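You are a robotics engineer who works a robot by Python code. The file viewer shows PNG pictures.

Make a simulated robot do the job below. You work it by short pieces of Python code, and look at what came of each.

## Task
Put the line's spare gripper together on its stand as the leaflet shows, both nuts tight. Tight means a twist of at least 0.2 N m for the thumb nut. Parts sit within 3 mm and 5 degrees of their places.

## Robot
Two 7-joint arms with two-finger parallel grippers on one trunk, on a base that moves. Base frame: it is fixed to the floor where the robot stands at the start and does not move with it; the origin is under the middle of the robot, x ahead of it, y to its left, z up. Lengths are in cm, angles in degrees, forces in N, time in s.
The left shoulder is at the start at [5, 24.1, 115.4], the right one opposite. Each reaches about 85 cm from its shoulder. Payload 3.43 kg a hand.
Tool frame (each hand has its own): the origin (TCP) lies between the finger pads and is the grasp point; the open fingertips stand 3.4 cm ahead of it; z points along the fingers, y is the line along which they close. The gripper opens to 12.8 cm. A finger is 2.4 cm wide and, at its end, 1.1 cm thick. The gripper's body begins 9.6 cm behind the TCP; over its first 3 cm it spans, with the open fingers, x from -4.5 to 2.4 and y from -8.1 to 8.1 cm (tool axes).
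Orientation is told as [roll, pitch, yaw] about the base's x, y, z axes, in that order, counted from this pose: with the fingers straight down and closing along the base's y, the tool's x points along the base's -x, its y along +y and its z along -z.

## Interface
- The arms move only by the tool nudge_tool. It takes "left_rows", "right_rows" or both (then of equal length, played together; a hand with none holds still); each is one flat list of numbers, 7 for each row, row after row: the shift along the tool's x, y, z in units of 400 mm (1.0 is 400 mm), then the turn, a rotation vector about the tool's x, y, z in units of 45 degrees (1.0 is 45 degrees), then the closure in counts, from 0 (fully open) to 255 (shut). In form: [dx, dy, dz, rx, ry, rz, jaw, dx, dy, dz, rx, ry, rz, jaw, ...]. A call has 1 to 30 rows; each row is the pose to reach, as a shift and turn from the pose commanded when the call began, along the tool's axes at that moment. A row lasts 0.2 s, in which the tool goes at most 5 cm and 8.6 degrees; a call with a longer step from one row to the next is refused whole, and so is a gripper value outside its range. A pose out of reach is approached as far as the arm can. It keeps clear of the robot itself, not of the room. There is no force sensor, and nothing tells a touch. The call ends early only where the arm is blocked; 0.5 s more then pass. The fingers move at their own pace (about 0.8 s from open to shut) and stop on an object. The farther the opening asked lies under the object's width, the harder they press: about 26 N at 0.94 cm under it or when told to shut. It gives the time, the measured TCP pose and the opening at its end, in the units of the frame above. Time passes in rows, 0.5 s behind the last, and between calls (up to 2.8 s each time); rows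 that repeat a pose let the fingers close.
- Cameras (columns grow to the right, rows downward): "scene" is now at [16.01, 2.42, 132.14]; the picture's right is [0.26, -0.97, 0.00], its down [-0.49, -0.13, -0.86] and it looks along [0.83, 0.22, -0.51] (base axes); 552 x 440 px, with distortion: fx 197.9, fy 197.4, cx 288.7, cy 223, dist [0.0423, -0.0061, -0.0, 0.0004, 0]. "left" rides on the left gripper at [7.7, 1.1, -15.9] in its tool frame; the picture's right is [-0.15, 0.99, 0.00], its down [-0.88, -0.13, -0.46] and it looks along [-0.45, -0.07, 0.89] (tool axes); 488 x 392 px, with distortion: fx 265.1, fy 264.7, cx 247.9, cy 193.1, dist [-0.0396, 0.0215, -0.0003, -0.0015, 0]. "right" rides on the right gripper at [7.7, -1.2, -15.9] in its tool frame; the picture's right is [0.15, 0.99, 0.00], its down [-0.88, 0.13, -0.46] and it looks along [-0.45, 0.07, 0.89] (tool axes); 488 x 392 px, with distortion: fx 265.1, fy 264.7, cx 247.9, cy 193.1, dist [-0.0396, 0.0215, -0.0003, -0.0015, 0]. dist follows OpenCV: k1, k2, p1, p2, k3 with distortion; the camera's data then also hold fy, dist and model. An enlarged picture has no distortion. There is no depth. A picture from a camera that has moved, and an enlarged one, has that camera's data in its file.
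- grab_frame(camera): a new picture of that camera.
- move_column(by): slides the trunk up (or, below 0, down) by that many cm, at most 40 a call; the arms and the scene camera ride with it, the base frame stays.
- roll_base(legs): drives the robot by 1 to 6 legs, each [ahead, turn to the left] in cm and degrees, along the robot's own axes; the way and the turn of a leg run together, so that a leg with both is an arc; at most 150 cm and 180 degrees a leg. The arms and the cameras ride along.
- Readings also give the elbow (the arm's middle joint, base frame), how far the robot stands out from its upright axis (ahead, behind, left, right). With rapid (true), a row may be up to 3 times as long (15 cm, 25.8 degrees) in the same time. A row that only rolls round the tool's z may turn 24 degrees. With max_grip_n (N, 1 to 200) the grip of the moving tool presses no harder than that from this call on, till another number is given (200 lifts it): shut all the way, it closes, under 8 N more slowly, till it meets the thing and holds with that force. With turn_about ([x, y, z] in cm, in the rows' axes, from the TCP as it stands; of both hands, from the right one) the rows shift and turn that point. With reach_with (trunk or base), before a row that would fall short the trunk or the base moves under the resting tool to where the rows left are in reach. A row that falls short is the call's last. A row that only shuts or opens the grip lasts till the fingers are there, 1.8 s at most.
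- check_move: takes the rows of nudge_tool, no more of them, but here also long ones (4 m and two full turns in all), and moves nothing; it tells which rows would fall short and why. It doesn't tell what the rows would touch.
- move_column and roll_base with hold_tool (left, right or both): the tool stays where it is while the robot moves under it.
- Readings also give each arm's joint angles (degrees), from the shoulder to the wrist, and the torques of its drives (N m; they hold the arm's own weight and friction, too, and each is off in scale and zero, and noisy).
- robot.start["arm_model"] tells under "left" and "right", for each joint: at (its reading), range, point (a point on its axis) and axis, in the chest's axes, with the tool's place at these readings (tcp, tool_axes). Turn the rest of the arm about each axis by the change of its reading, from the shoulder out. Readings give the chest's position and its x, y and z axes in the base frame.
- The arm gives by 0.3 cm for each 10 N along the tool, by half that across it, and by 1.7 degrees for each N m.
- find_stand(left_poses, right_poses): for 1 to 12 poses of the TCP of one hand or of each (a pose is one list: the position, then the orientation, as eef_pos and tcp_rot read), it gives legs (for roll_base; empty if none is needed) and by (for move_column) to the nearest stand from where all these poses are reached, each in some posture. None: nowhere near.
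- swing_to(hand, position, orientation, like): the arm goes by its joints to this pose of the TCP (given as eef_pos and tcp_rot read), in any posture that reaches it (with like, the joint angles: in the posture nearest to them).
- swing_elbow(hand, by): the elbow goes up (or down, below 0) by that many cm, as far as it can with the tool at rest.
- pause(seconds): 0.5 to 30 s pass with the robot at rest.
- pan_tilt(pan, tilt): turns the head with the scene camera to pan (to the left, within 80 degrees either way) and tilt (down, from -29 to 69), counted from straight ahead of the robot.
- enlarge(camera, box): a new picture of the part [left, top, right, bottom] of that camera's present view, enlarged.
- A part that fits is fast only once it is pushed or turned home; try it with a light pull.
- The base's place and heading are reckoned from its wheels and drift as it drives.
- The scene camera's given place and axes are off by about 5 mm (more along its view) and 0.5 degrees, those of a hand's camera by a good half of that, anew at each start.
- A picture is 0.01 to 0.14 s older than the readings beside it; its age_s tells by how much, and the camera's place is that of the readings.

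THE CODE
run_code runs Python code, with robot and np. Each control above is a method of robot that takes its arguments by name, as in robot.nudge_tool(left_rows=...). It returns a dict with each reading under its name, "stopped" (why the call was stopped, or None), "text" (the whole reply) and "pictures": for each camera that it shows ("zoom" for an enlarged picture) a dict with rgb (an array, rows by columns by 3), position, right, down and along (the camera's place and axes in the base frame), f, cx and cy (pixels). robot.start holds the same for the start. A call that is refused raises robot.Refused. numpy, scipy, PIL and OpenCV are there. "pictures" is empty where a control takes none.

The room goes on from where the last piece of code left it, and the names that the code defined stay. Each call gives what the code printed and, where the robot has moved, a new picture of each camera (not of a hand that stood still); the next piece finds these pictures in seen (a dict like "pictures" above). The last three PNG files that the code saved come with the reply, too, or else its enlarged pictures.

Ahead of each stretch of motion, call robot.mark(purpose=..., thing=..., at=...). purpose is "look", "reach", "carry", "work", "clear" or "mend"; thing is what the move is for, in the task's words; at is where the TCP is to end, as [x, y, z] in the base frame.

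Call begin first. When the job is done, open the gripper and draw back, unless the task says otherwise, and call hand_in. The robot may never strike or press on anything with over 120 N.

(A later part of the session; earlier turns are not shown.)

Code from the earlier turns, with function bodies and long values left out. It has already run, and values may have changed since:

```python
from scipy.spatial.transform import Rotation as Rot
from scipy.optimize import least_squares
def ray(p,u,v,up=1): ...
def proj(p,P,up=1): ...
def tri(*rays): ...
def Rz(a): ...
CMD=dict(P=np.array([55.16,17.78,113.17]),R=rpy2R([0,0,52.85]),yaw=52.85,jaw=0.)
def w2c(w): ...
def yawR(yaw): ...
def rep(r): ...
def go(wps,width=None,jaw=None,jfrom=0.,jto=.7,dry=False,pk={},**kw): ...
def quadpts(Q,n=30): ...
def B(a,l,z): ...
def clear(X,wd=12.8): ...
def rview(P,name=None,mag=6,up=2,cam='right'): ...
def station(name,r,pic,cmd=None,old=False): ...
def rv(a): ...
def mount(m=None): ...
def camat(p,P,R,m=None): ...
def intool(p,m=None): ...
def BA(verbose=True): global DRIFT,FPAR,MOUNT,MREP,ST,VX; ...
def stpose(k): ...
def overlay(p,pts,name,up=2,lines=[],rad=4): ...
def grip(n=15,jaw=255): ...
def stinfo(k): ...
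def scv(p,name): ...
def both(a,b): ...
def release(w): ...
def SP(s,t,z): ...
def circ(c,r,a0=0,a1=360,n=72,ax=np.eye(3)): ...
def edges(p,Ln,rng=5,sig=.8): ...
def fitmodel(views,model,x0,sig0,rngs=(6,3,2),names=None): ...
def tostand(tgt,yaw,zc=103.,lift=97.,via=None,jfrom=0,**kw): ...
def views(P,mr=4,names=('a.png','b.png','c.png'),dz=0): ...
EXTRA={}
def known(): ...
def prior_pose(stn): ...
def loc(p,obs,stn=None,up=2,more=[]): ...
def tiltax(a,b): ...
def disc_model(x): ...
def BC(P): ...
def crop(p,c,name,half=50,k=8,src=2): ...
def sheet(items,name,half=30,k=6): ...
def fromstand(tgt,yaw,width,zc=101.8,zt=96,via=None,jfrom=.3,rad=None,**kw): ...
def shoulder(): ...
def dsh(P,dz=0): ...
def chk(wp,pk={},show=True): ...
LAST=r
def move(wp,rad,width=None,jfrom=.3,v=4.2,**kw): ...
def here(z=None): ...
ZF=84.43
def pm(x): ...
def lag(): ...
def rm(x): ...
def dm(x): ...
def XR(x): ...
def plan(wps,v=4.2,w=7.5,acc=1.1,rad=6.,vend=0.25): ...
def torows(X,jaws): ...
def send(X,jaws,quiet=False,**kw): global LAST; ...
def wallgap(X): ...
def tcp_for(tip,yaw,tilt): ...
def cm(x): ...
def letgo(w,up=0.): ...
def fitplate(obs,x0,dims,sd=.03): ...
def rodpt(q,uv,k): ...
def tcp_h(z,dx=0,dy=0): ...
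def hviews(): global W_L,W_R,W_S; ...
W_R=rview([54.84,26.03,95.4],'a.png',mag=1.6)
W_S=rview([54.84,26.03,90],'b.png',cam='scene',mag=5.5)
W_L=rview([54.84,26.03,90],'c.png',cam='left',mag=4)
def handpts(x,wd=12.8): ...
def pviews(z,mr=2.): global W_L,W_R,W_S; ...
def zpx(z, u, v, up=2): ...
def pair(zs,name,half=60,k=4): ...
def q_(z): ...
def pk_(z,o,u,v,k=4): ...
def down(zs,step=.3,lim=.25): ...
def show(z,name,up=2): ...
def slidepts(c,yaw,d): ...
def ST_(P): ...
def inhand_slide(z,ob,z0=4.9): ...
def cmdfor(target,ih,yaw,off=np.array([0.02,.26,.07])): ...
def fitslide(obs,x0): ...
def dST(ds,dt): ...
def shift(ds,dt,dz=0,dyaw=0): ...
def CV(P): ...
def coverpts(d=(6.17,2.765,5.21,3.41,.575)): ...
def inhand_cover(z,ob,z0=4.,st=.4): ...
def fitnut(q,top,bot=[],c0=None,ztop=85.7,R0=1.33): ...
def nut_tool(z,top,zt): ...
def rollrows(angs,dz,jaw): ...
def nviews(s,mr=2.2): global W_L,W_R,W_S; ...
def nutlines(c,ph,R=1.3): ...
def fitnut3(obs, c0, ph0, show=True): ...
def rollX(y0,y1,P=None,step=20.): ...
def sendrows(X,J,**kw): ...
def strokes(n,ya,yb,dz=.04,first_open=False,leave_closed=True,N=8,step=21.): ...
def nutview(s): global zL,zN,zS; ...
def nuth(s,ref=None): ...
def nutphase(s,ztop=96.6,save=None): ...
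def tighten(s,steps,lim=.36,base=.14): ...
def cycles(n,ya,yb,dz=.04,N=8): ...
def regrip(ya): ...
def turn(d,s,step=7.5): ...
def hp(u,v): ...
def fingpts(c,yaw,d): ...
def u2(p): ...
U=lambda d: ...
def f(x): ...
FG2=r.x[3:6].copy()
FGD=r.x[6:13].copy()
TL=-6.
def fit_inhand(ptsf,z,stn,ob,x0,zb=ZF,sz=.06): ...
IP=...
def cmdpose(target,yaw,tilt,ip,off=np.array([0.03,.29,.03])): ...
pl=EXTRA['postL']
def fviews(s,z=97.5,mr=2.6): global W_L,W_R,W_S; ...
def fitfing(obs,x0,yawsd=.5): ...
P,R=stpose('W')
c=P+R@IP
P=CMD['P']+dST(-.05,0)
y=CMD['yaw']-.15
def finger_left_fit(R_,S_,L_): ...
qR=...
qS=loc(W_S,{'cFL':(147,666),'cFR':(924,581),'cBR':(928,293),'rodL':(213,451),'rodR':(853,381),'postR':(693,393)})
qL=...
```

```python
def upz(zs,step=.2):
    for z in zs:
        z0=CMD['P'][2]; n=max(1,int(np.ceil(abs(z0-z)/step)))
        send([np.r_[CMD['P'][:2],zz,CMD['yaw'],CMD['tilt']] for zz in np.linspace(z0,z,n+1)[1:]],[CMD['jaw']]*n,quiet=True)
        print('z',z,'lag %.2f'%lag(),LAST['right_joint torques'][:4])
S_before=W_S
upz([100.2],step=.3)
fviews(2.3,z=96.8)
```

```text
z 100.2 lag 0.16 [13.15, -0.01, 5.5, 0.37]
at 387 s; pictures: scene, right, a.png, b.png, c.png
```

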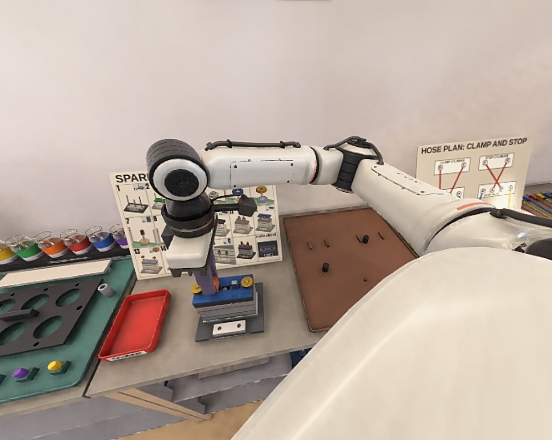

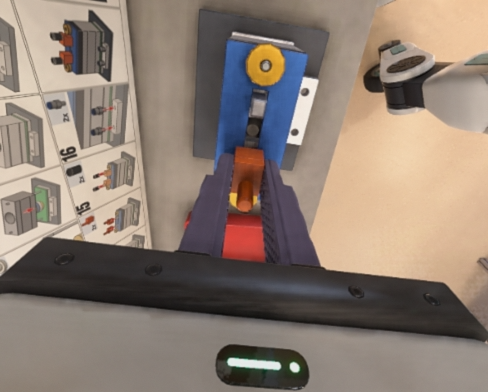

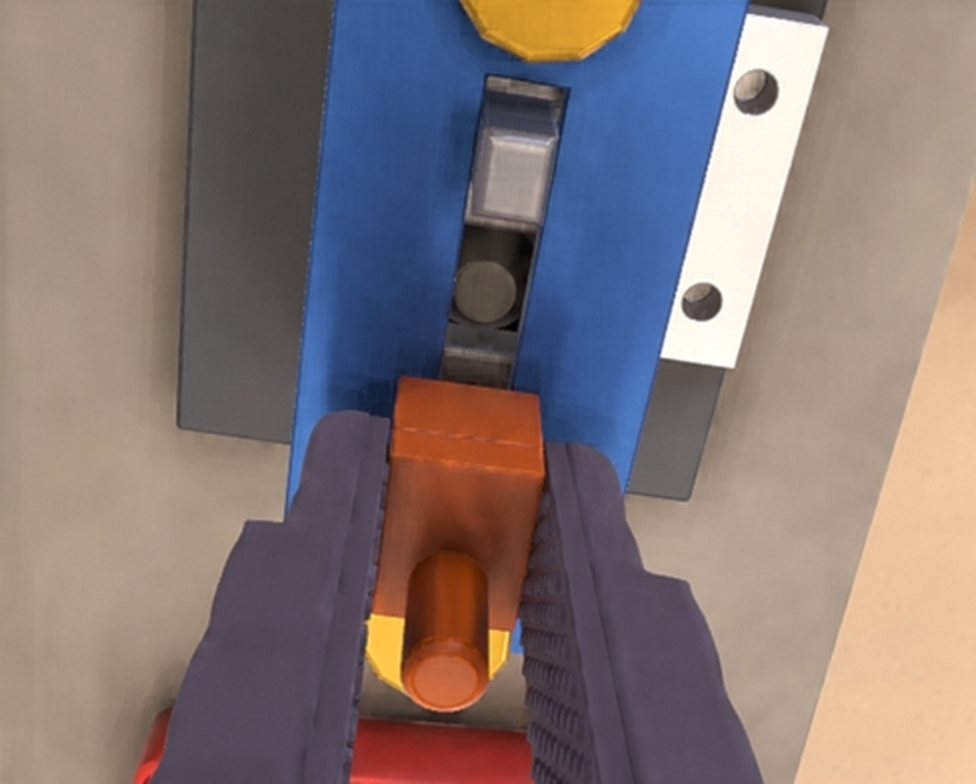

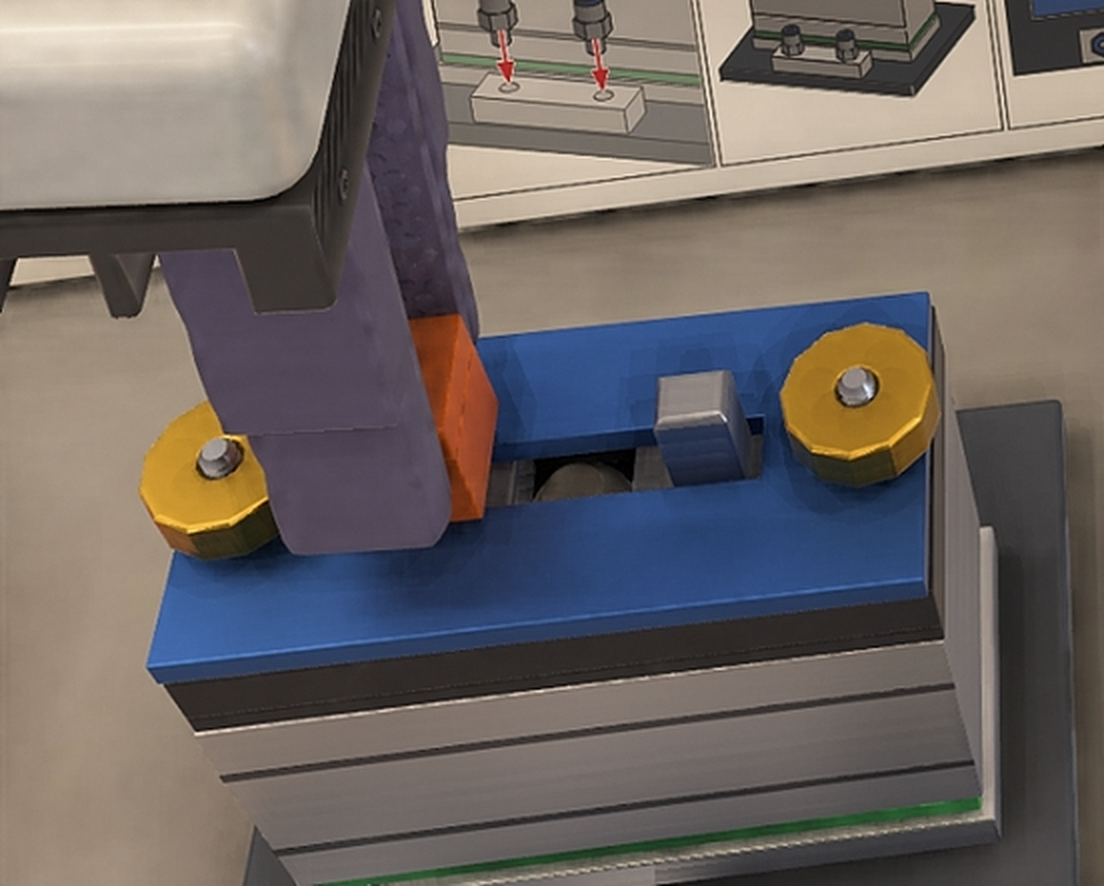

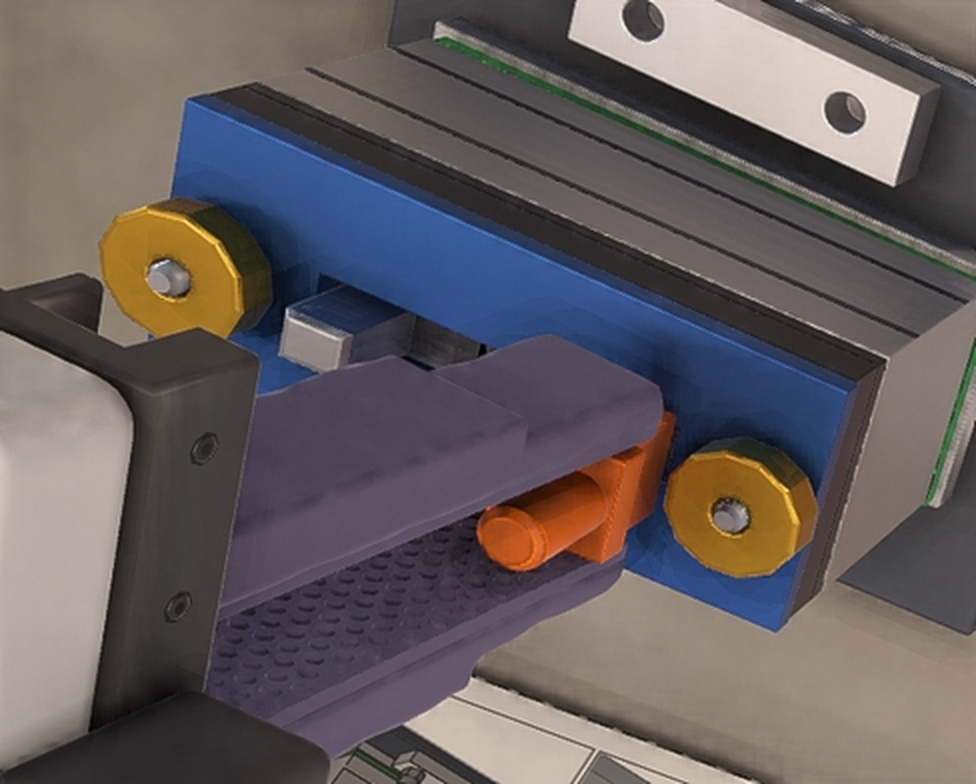

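```python
down([98.95],step=.25,lim=2)
fviews(2.3,z=96.8)
zS=rview(SP(1.5,-1,95.6),'a.png',cam='scene',mag=18)
```

```text
z 98.95 lag 1.04 xy [-0.03  0.17] [5.87, -0.15, 0.35, -0.17]
at 389 s; pictures: scene, right, b.png, c.png, a.png
```

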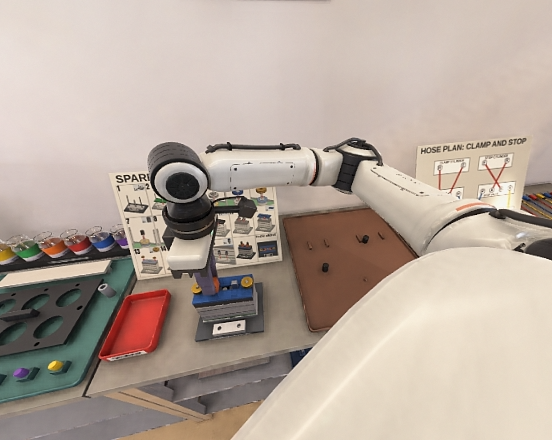

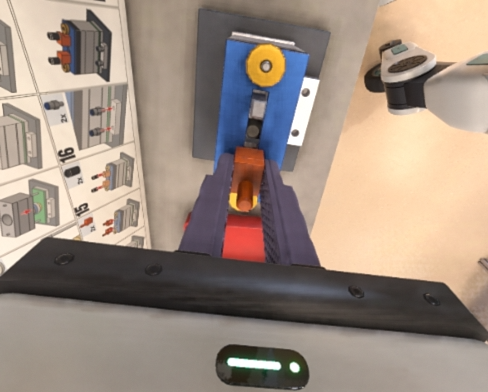

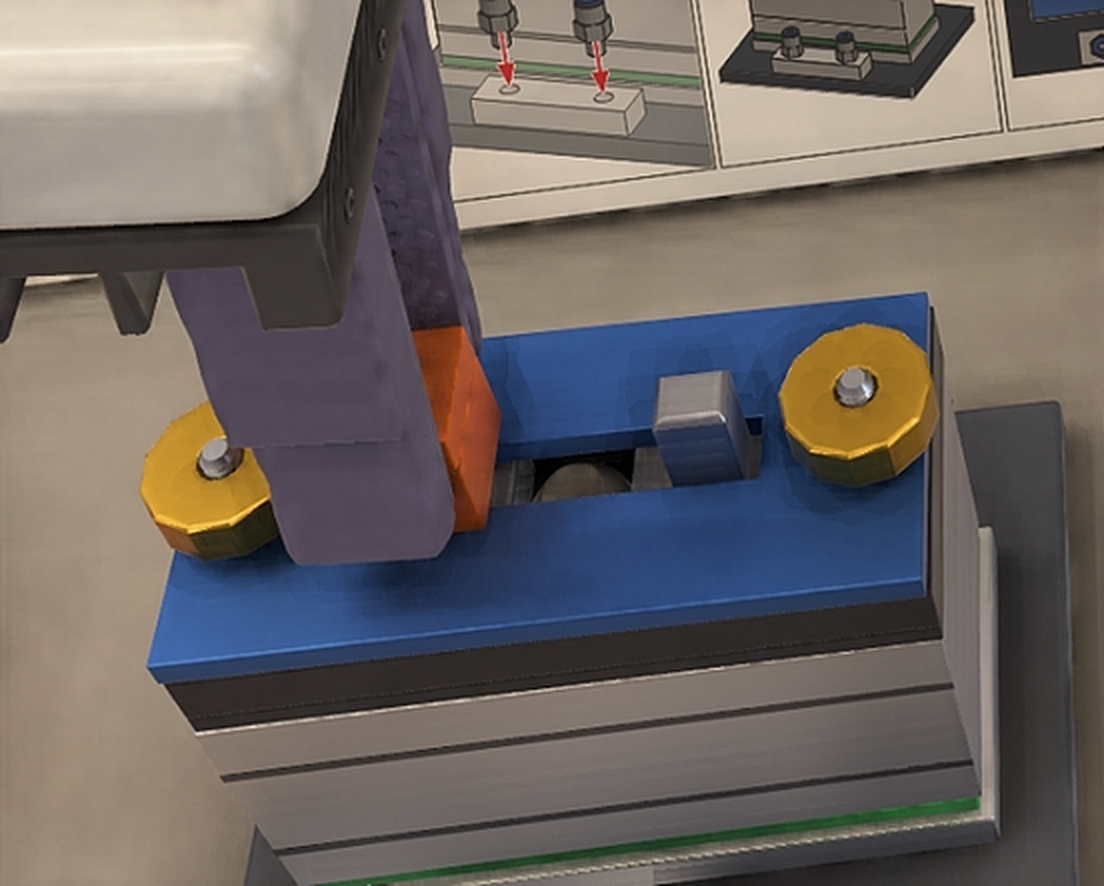

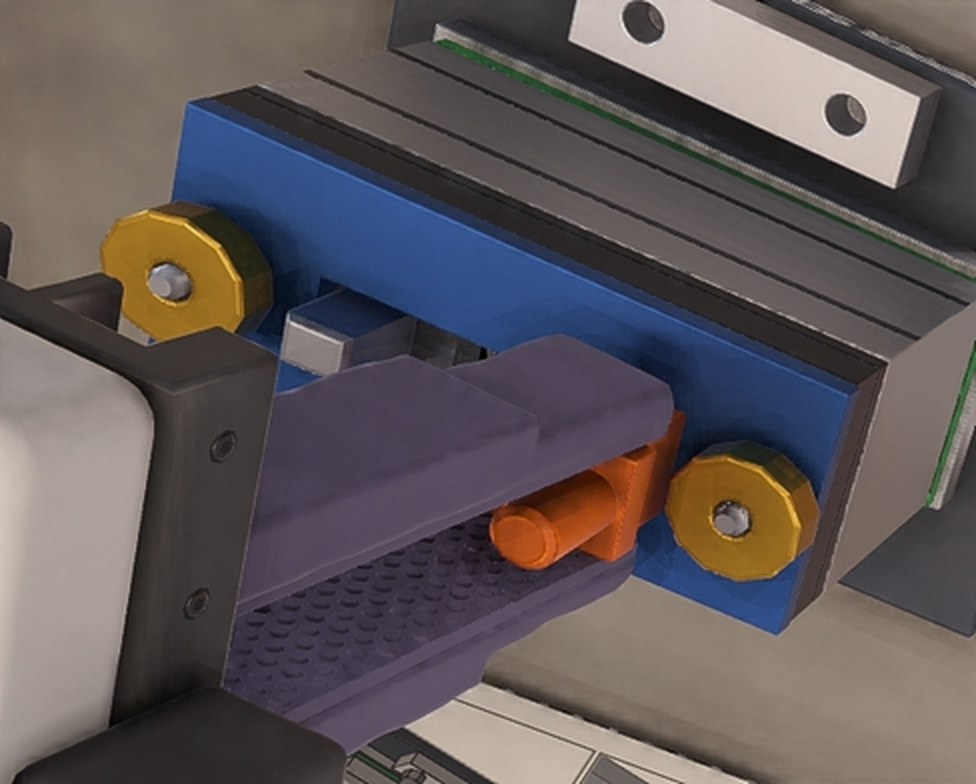

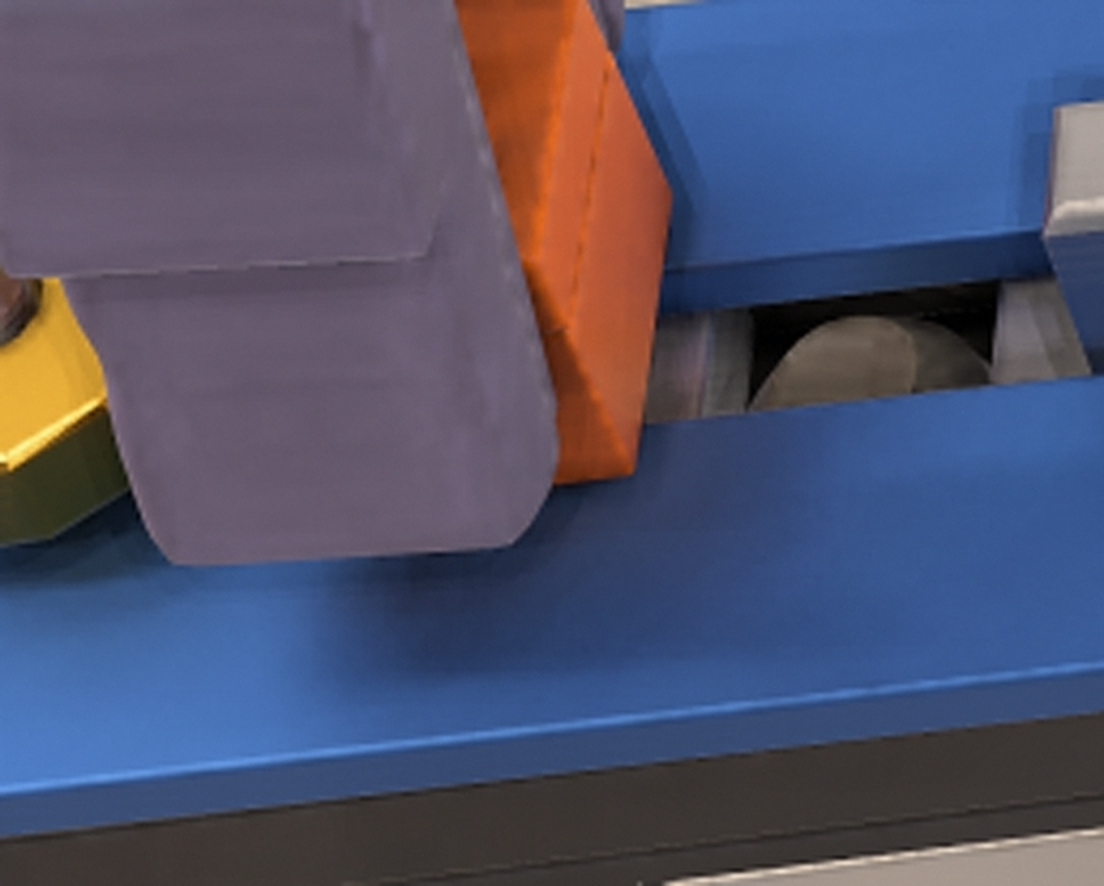

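```python
robot.mark(purpose='clear',thing='orange finger',at=[54.31,28.09,105])
P=CMD['P'].copy(); y=CMD['yaw']
send([np.r_[P[:2],99.45,y,TL],np.r_[P[:2],99.92,y,TL]],[255,255],quiet=True); letgo(3.4)
y2=FG2[2]-180; g2=np.r_[FG2[:2]-[-.03,.18],ZF+1.25+3.4]
robot.mark(purpose='reach',thing='orange finger',at=list(g2))
p0=CMD['P']
wp=[(np.r_[p0[:2],106.],CMD['yaw'],TL),(np.r_[68.5,1,103.],25,-2),(np.r_[g2[:2]+[0,.6],99.],y2,0),(g2,y2,0)]
X,j=go(wp,dry=True,pk=dict(rad=[1.6,8,4.])); print(np.c_[X,dsh(X)].round(1))
move(wp,[1.6,8,4.])
F_1=rview(np.r_[FG2[:2],87],'a.png',mag=3.5); station('F1',LAST,F_1,CMD)
N_S=rview(SP(0,0,96),'b.png',cam='scene',mag=7); N_L=rview(SP(0,0,96),'c.png',cam='left',mag=5)
F_fit=rview([67.52,-18.86,86.5],None,mag=6); F_fit2=rview(B(57.8,-45.7,86.5),None,mag=6); F_cap2=rview([85.95,-9.35,86],None,mag=6)
```

```text
[[ 54.3  28.1 100.7 108.2  -6.   40. ]
 [ 54.3  28.1 102.6 108.2  -6.   40.1]
 [ 54.4  27.9 105.5 107.7  -6.   40.4]
 [ 55.6  25.7 105.7 100.8  -5.6  38.6]
 [ 56.8  23.3 105.5  93.3  -5.3  36.7]
 [ 58.1  20.8 105.2  85.9  -4.9  34.9]
 [ 59.4  18.4 104.9  78.5  -4.6  33.2]
 [ 60.6  16.  104.7  71.1  -4.2  31.7]
 [ 61.9  13.6 104.4  63.7  -3.9  30.3]
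 [ 63.2  11.2 104.1  56.2  -3.5  29.1]
 [ 64.4   8.8 103.9  48.8  -3.1  28.2]
 [ 65.7   6.3 103.6  41.4  -2.8  27.5]
 [ 67.    3.9 103.3  34.   -2.4  27. ]
 [ 68.1   1.6 103.   26.6  -2.1  26.8]
 [ 69.   -0.7 102.7  19.1  -1.9  26.6]
 [ 69.8  -2.9 102.4  11.7  -1.7  26.5]
 [ 70.5  -5.  102.    4.3  -1.5  26.6]
 [ 71.2  -7.2 101.6  -3.1  -1.3  26.9]
 [ 71.9  -9.4 101.3 -10.6  -1.1  27.4]
 [ 72.7 -11.5 100.9 -18.   -1.   28.1]
 [ 73.4 -13.7 100.6 -25.4  -0.8  28.9]
 [ 74.1 -15.9 100.2 -32.9  -0.6  29.9]
 [ 74.8 -18.   99.8 -40.3  -0.4  31. ]
 [ 75.5 -20.2  99.5 -47.7  -0.2  32.3]
 [ 76.3 -22.4  98.5 -55.1  -0.1  33.6]
 [ 76.5 -23.3  94.7 -57.4   0.   34.4]
 [ 76.5 -23.4  91.7 -57.4   0.   34.9]
 [ 76.5 -23.6  89.9 -57.4   0.   35.3]
 [ 76.5 -23.6  89.1 -57.4   0.   35.5]]
rows 29 leaflet 12.6 dmin 26.5 dmax 40.4 every row is in reach
t 396.1 cmd [ 76.47 -23.61  89.08] -57.36 meas-cmd [-0.1   0.2   0.15] [-0.05  0.08 -0.24] w 3.37 
   q [79.6, 129.2, -102.8, 117.3, 86.1, -68.7, 98.4] tq [-2.19, 1.63, 4.09, 0.42, -0.07, 0.03, 0.16] chest [22.47, -0.07, 121.17] elbow [54.24, -40.28, 123.77]
at 396 s; pictures: scene, right, a.png, b.png, c.png
```

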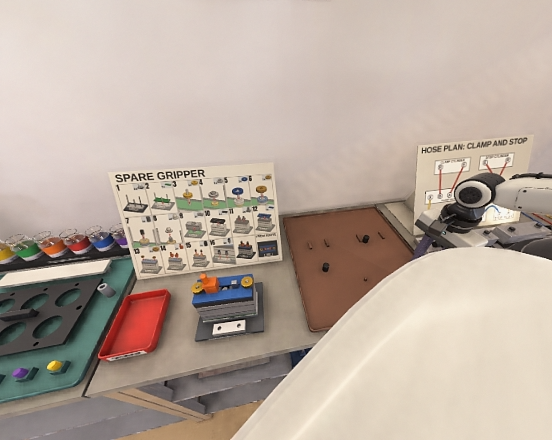

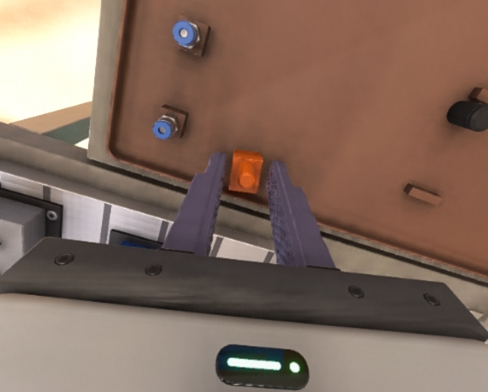

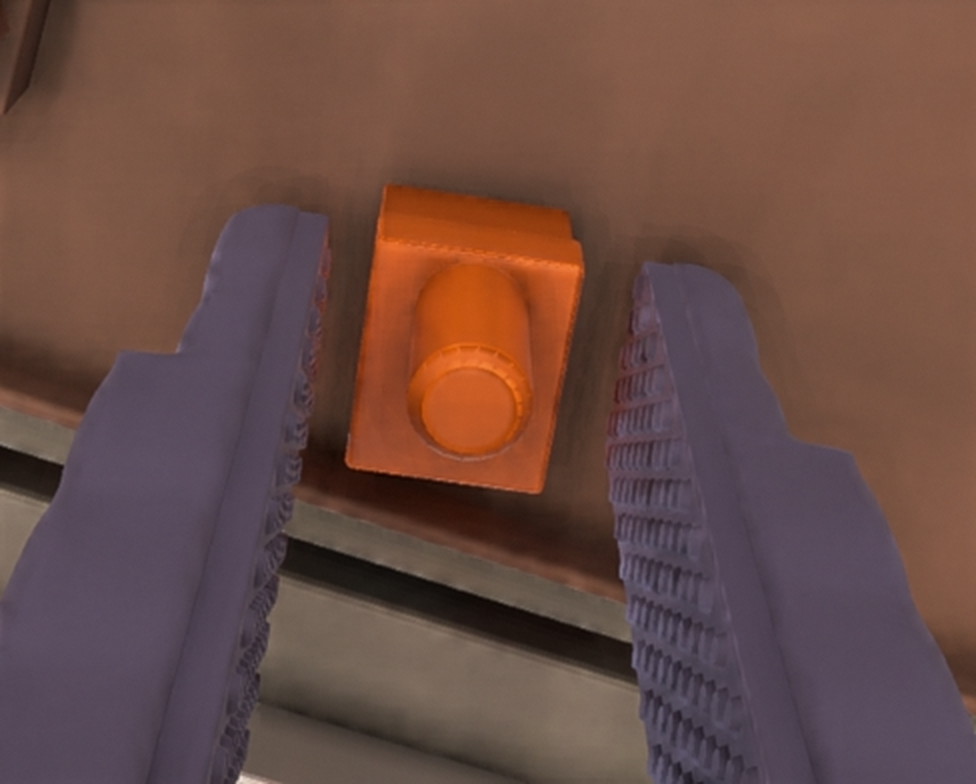

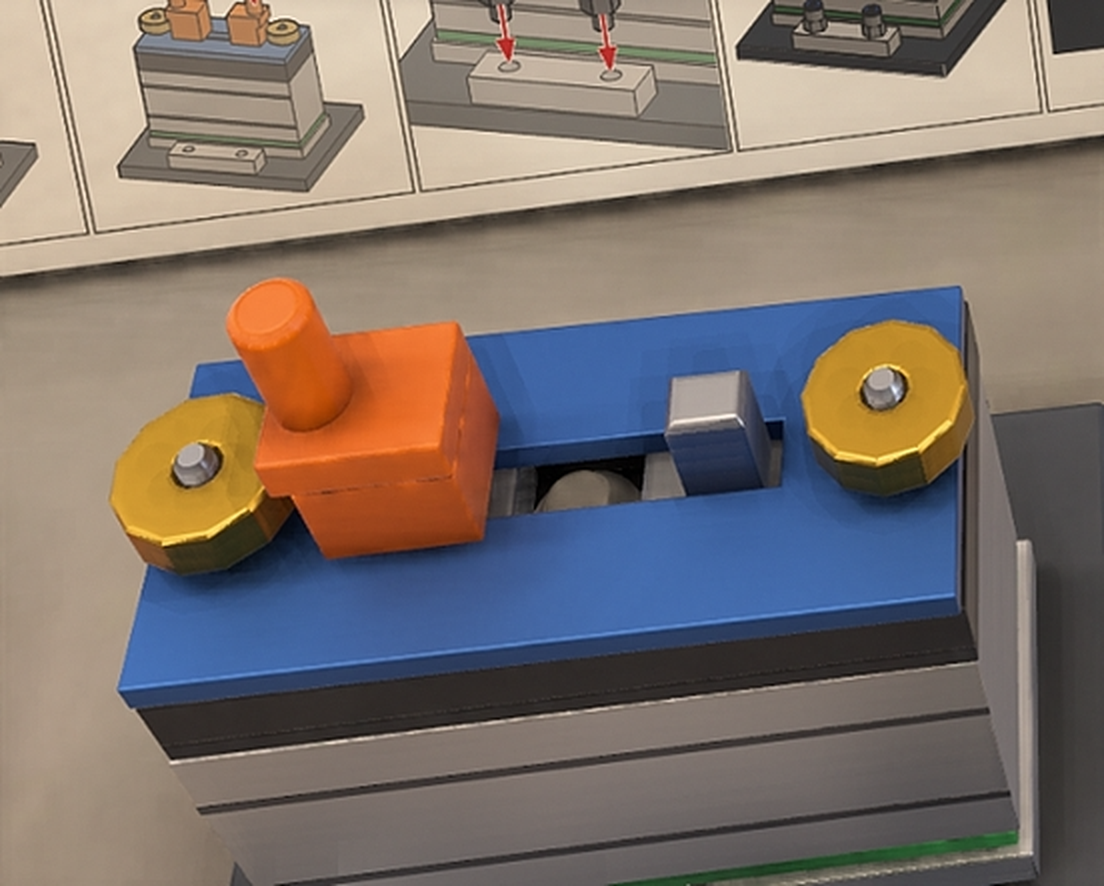

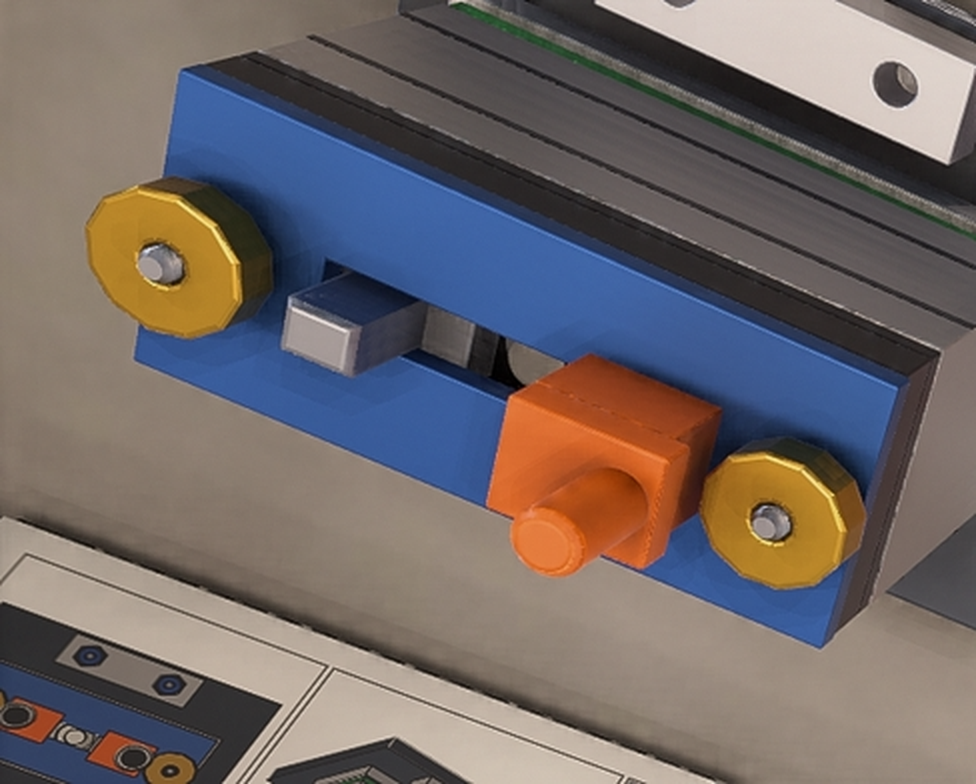

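```python
grip(24)
F_2=rview(np.r_[FG2[:2],87],'a.png',mag=4.5); station('F2',LAST,F_2,CMD); print(prior_pose('F2')[0])
qS=loc(N_S,{'cFL':(118,691),'cFR':(957,597),'cBR':(961,287),'cBL':(196,366),'rodL':(191,457),'rodR':(880,381),'postR':(706,398)})
qL=loc(N_L,{'cFR':(179,71),'cFL':(898,389),'cBL':(822,648),'cBR':(134,359),'rodR':(152,266),'rodL':(766,524),'postR':(316,338),'holeL':(895,84)})
xFL=fitfing([(qS,{'tiM':(458,321),'tiP':(442,444),'toP':(255,464),'biP':(483,540),'boP':(325,559),'biM':(500,414),'soP':(270,497),'peg':(268,307)}),(qL,{'tiP':(510,396),'toP':(670,461),'toM':(645,568),'tiM':(486,502),'biP':(588,353),'boP':(722,409),'peg':(544,545)})],np.r_[SP(2.3,.05,95.3),0,0,108.2],yawsd=3)
EXTRA['pegL']=xFL[:3]+rv([xFL[3],xFL[4],0])@Rz(xFL[5])@np.array([xFL[11],0,xFL[12]]); print('pegL',ST_(EXTRA['pegL']), ST_(tri(ray(qS,268,307,2),ray(qL,544,545,2))[0]))
print('postR',ST_(tri(ray(qS,706,398,2),ray(qL,316,338,2))[0]))
```

```text
t 396.9 cmd [ 76.47 -23.61  89.08] -57.36 meas-cmd [-0.1   0.21  0.14] [-0.11  0.17 -0.24] w 2.18 
   q [79.6, 129.1, -102.8, 117.3, 86.1, -68.7, 98.5] tq [-1.36, 2.16, 4.43, 0.57, -0.05, 0.04, 0.04] chest [22.47, -0.06, 121.17] elbow [54.14, -40.16, 123.99]
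[ 76.33 -23.35  89.22]
scene loc [-0.06 -0.03 -0.01  0.04  0.01  0.02] res [ 0.1  0.3 -0.5 -0.2  0.2  0.1  0.6 -0.3 -0.4 -0.   0.6 -0.6 -0.6  0.6]
left loc [-0.06  0.06  0.03 -0.11 -0.02  0.06] res [ 0.3 -1.2 -0.3 -1.4 -0.2 -0.1 -0.1 -0.4 -0.3  1.1 -0.3  1.3  1.   0.4  0.1  0.2]
finger [ 2.31  0.08 95.28] [ -0.11   0.48 108.77] dims [2.39 2.13 1.85 0.3  2.68 0.8  5.1 ] res [ 1.  1. -1.  1. -1.  4.  0. -2.  0. -1. -0.  3.  0.  0.  0.  1. -1. -0. -1.  1. -1.  1.  1.  3. -0.  0. -0.  1. -0.  1.]
pegL [  3.1    0.12 100.37] [  3.1    0.11 100.39]
postR [-2.52  0.03 96.9 ]
at 397 s; pictures: scene, right, a.png
```

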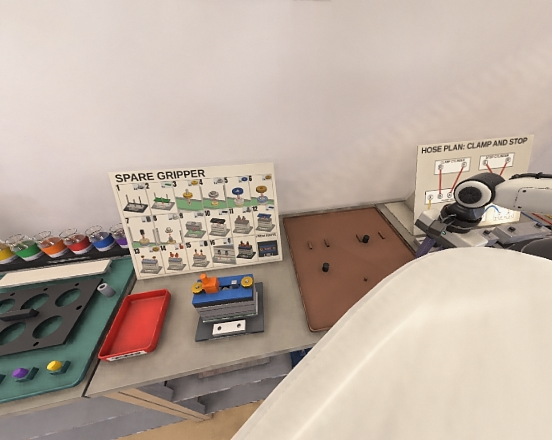

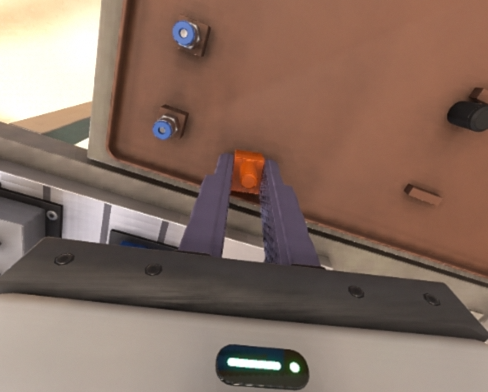

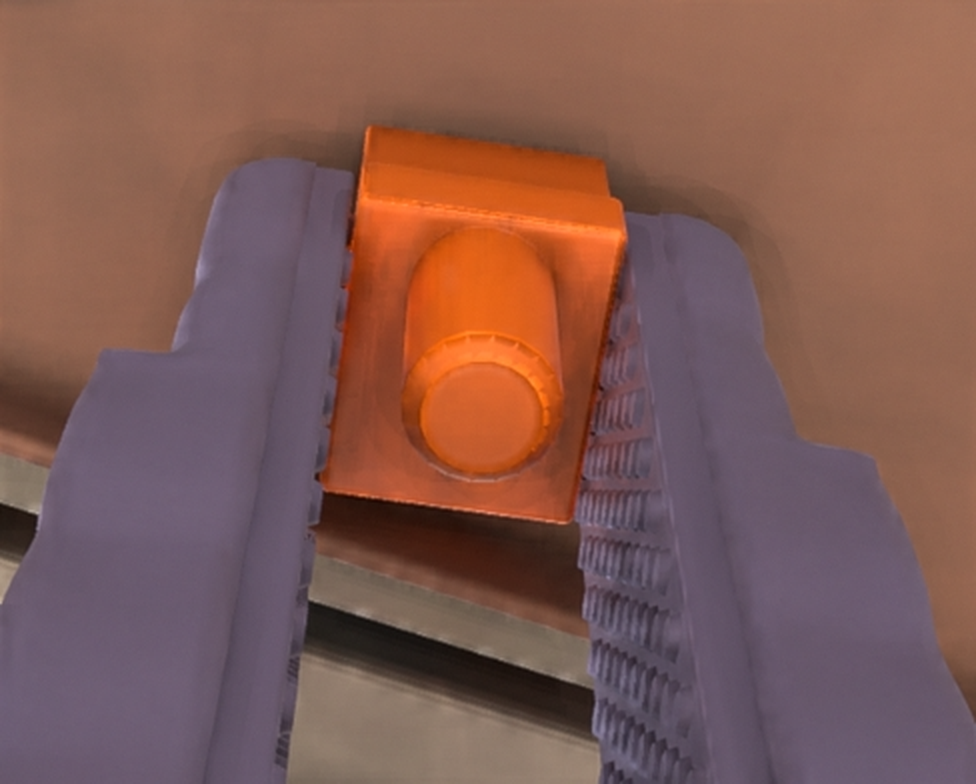

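```python
FGD=np.array([2.39,2.16,1.83,.29,2.68,.78,5.11])
IP,IR=fit_inhand(lambda c,y:fingpts(c,y,FGD),F_2,'F2',{'boP':(368,125),'boM':(604,158),'soM':(621,199),'toP':(358,196),'toM':(627,237),'tiM':(570,524),'tiP':(321,488),'peg':(481,418)},FG2)
print(IP,np.degrees(Rot.from_matrix(IR).as_euler('xyz')))
yw=108.14+.15
pr=SP(-2.5,.03,96.88); h=cmdpose(pr+[0,0,.5],yw,0,IP); print(h)
robot.mark(purpose='carry',thing='orange finger',at=list(h-[0,0,2.1]))
p0=CMD['P']
wp=[(np.r_[p0[:2]+[0,.3],97.],CMD['yaw'],0),(np.r_[69,0,103.],22,0),(np.r_[h[:2],104.8],yw,0),(h,yw,0)]
X,j=go(wp,dry=True,pk=dict(rad=[3.5,8,1.7]));print(np.c_[X,dsh(X)].round(1)[[0,1,2,3,4,5,-6,-5,-4,-3,-2,-1]])
move(wp,[3.5,8,1.7])
fviews(-2.5)
```

```text
world [ 76.34 -23.39  84.45 122.39] res [ 3.  1.  0.  3. -1. -1.  3. -1. -1. -4. -0. -0. -0.  2. -1.  1.]
[-0.03  0.    4.78] [179.78   0.08   0.07]
[ 55.79  23.6  102.13]
[[ 76.5 -23.6  89.9 -57.4   0.   35.3]
 [ 76.5 -23.5  91.7 -57.4   0.   34.9]
 [ 76.5 -23.4  94.6 -57.2   0.   34.4]
 [ 76.  -21.8  97.4 -52.3   0.   33.2]
 [ 75.3 -19.6  97.9 -44.9   0.   31.9]
 [ 74.6 -17.5  98.5 -37.5   0.   30.6]
 [ 59.   17.9 104.4  87.6   0.   32.5]
 [ 57.8  19.9 104.5  94.9   0.   33.9]
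 [ 56.8  21.8 104.7 101.9   0.   35.2]
 [ 56.   23.3 104.6 107.    0.   36.3]
 [ 55.8  23.6 102.9 108.3   0.   36.3]
 [ 55.8  23.6 102.1 108.3   0.   36.2]]
rows 28 leaflet 12.8 dmin 26.6 dmax 36.3 every row is in reach
t 402.9 cmd [ 55.79  23.6  102.13] 108.29 meas-cmd [-0.05  0.22 -0.14] [-0.13  0.06  0.21] w 2.15 
   q [89.9, 36.3, -81.1, 114.3, 93.7, -98.0, 22.8] tq [12.11, 0.1, 5.05, 0.17, 0.0, 0.02, 0.19] chest [22.44, 0.08, 121.08] elbow [73.82, -0.01, 121.47]
at 403 s; pictures: scene, right, a.png, b.png, c.png
```

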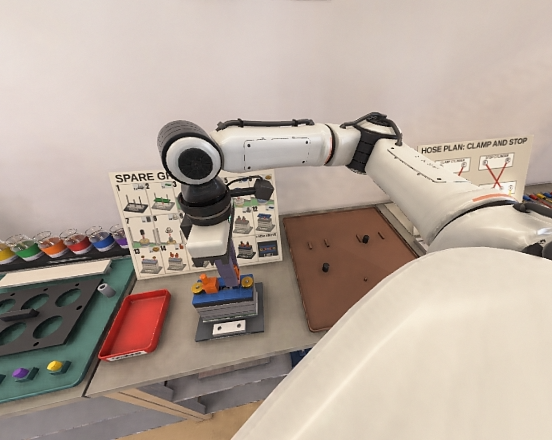

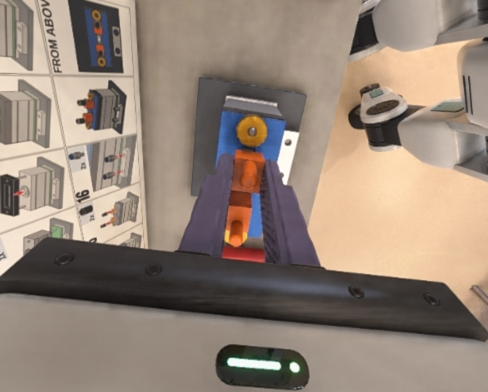

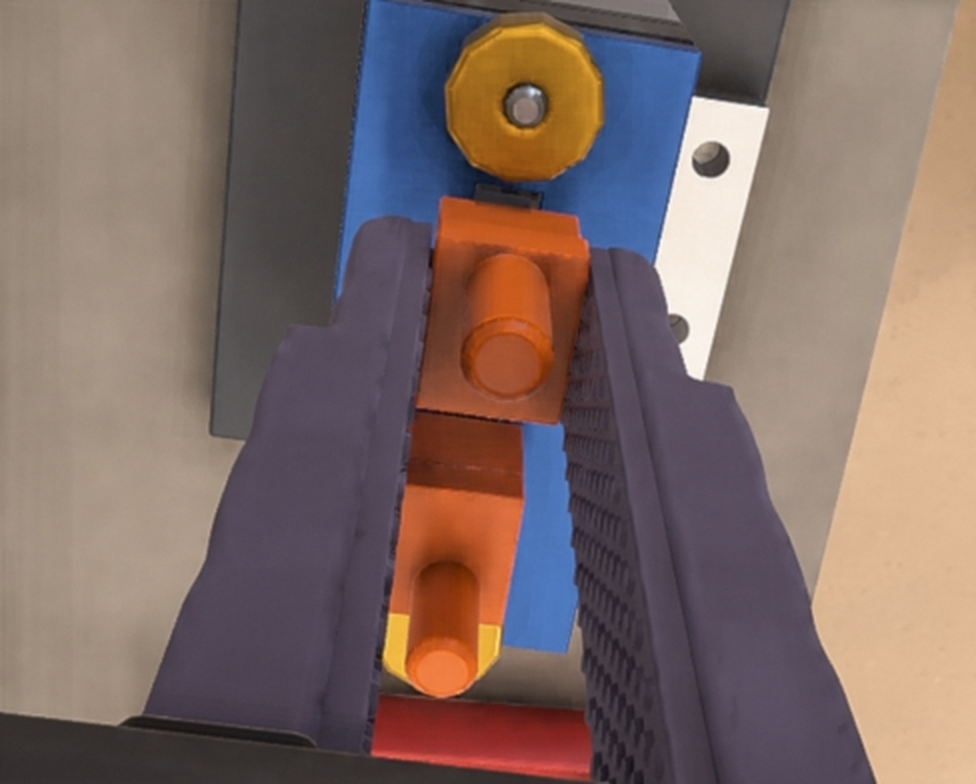

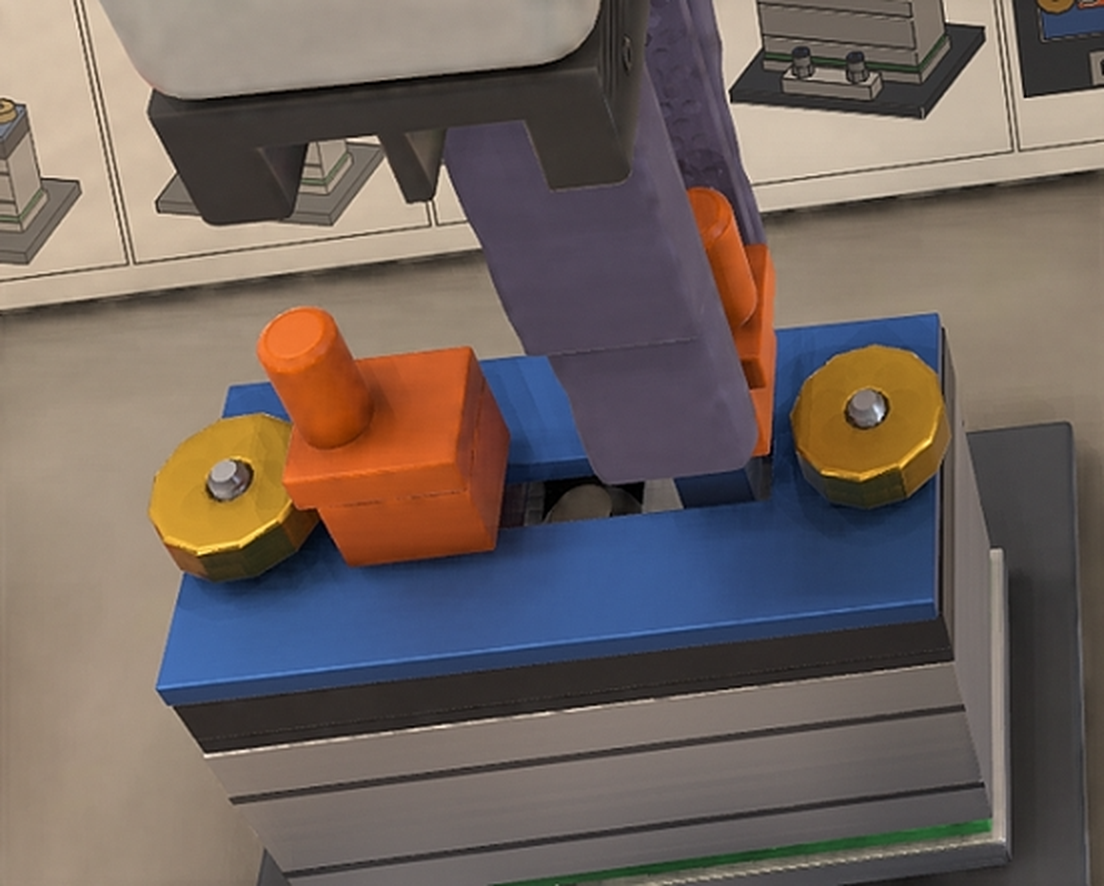

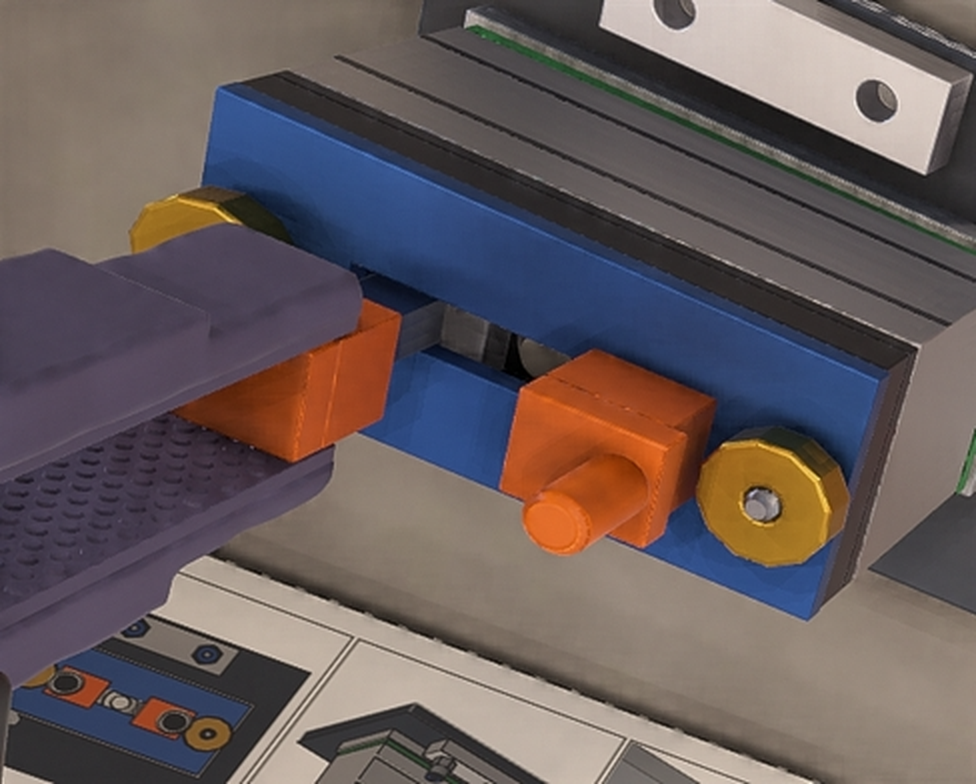

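```python
qR=loc(W_R,{'rodR':(524,109),'holeR':(710,159),'blkFR':(768,108),'cFR':(701,52),'cFL':(568,652),'pegL':(440,671)},'W')
qS=loc(W_S,{'cFL':(157,688),'cFR':(936,602),'cBR':(938,314),'rodL':(224,472),'rodR':(863,402),'pegL':(296,334)})
qL=loc(W_L,{'cFR':(218,87),'cFL':(877,380),'cBL':(807,620),'rodL':(758,506),'holeL':(877,100),'pegL':(552,524)})
P,R=stpose('W'); c=P+R@IP; print('by hand pose',ST_(c),'post',ST_(pr))
x=fitfing([(qR,{'boP':(441,197),'boM':(578,216),'toP':(435,238),'toM':(590,262),'tiM':(559,424),'tiP':(416,408),'peg':(506,364)}),(qS,{'toP':(767,244),'toM':(757,360),'soM':(765,386),'boM':(769,454)}),(qL,{'biM':(401,315),'biP':(382,419),'tiP':(292,463),'tiM':(310,351),'miP':(324,447)})],np.r_[c,0,0,288.3])
```

```text
right loc [ 0.02  0.11  0.04  0.01  0.07 -0.12] res [ 0.4  0.2  0.2  0.   0.3  0.1  0.  -0.1 -0.5  0.4 -0.5 -0.4]
W true [ 55.82  23.85 102.06] true-cmd [ 0.03  0.25 -0.06] [-0.09  0.16  0.02]
scene loc [-0.02 -0.08 -0.03  0.01 -0.04 -0.  ] res [-0.   0.6 -1.3 -0.1  0.3  0.3 -0.1 -0.1  0.6 -0.7  0.1 -0.1]
left loc [ 0.02  0.09 -0.03 -0.09 -0.05 -0.02] res [-0.  -0.6  0.5 -0.7  0.4 -0.3 -0.9  0.8 -0.2  0.5  0.1  0.4]
by hand pose [-2.54 -0.   97.29] post [-2.5   0.03 96.88]
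finger [-2.57  0.01 97.38] [  0.41   0.41 288.5 ] dims [2.39 2.18 1.85 0.24 2.7  0.76 5.11] res [ 0.  0. -1.  1.  1.  0. -0. -2. -0.  2. -3. -1.  1. -0. -3. -1.  0. -1.  1.  3. -0. -1. -0. -1. -0. -1.  1. -2.  1.  1. -2.  0.]
at 403 s; pictures: none, as the robot has not moved
```

```python
P=CMD['P']+dST(.055,.025); y=CMD['yaw']-.15
send([np.r_[P[:2],z,y,0] for z in (101.95,101.75,101.5,101.25)],[255]*4); print('lag',lag())
if lag()<.2:
    if down([100.3],step=.3,lim=.22):
        robot.mark(purpose='work',thing='orange finger',at=[P[0],P[1],100.05]); down([99.6],step=.2,lim=2)
fviews(-2.5,z=96.8)
```

```text
t 404.1 cmd [ 55.8   23.66 101.25] 108.14 meas-cmd [0.13 0.1  0.12] [-0.03  0.1  -0.14] w 2.15 
   q [89.0, 36.3, -81.7, 114.4, 92.5, -97.3, 23.1] tq [11.88, 0.45, 5.12, 0.03, -0.03, -0.01, 0.15] chest [22.44, 0.08, 121.07] elbow [73.81, 0.08, 120.92]
lag 0.12000000000000455
z 100.3 lag 0.04 xy [-0.13  0.2 ] [11.87, 0.64, 5.15, 0.15]
z 99.6 lag 0.39 xy [-0.07  0.12] [9.15, 0.37, 2.82, -0.08]
at 406 s; pictures: scene, right, a.png, b.png, c.png
```

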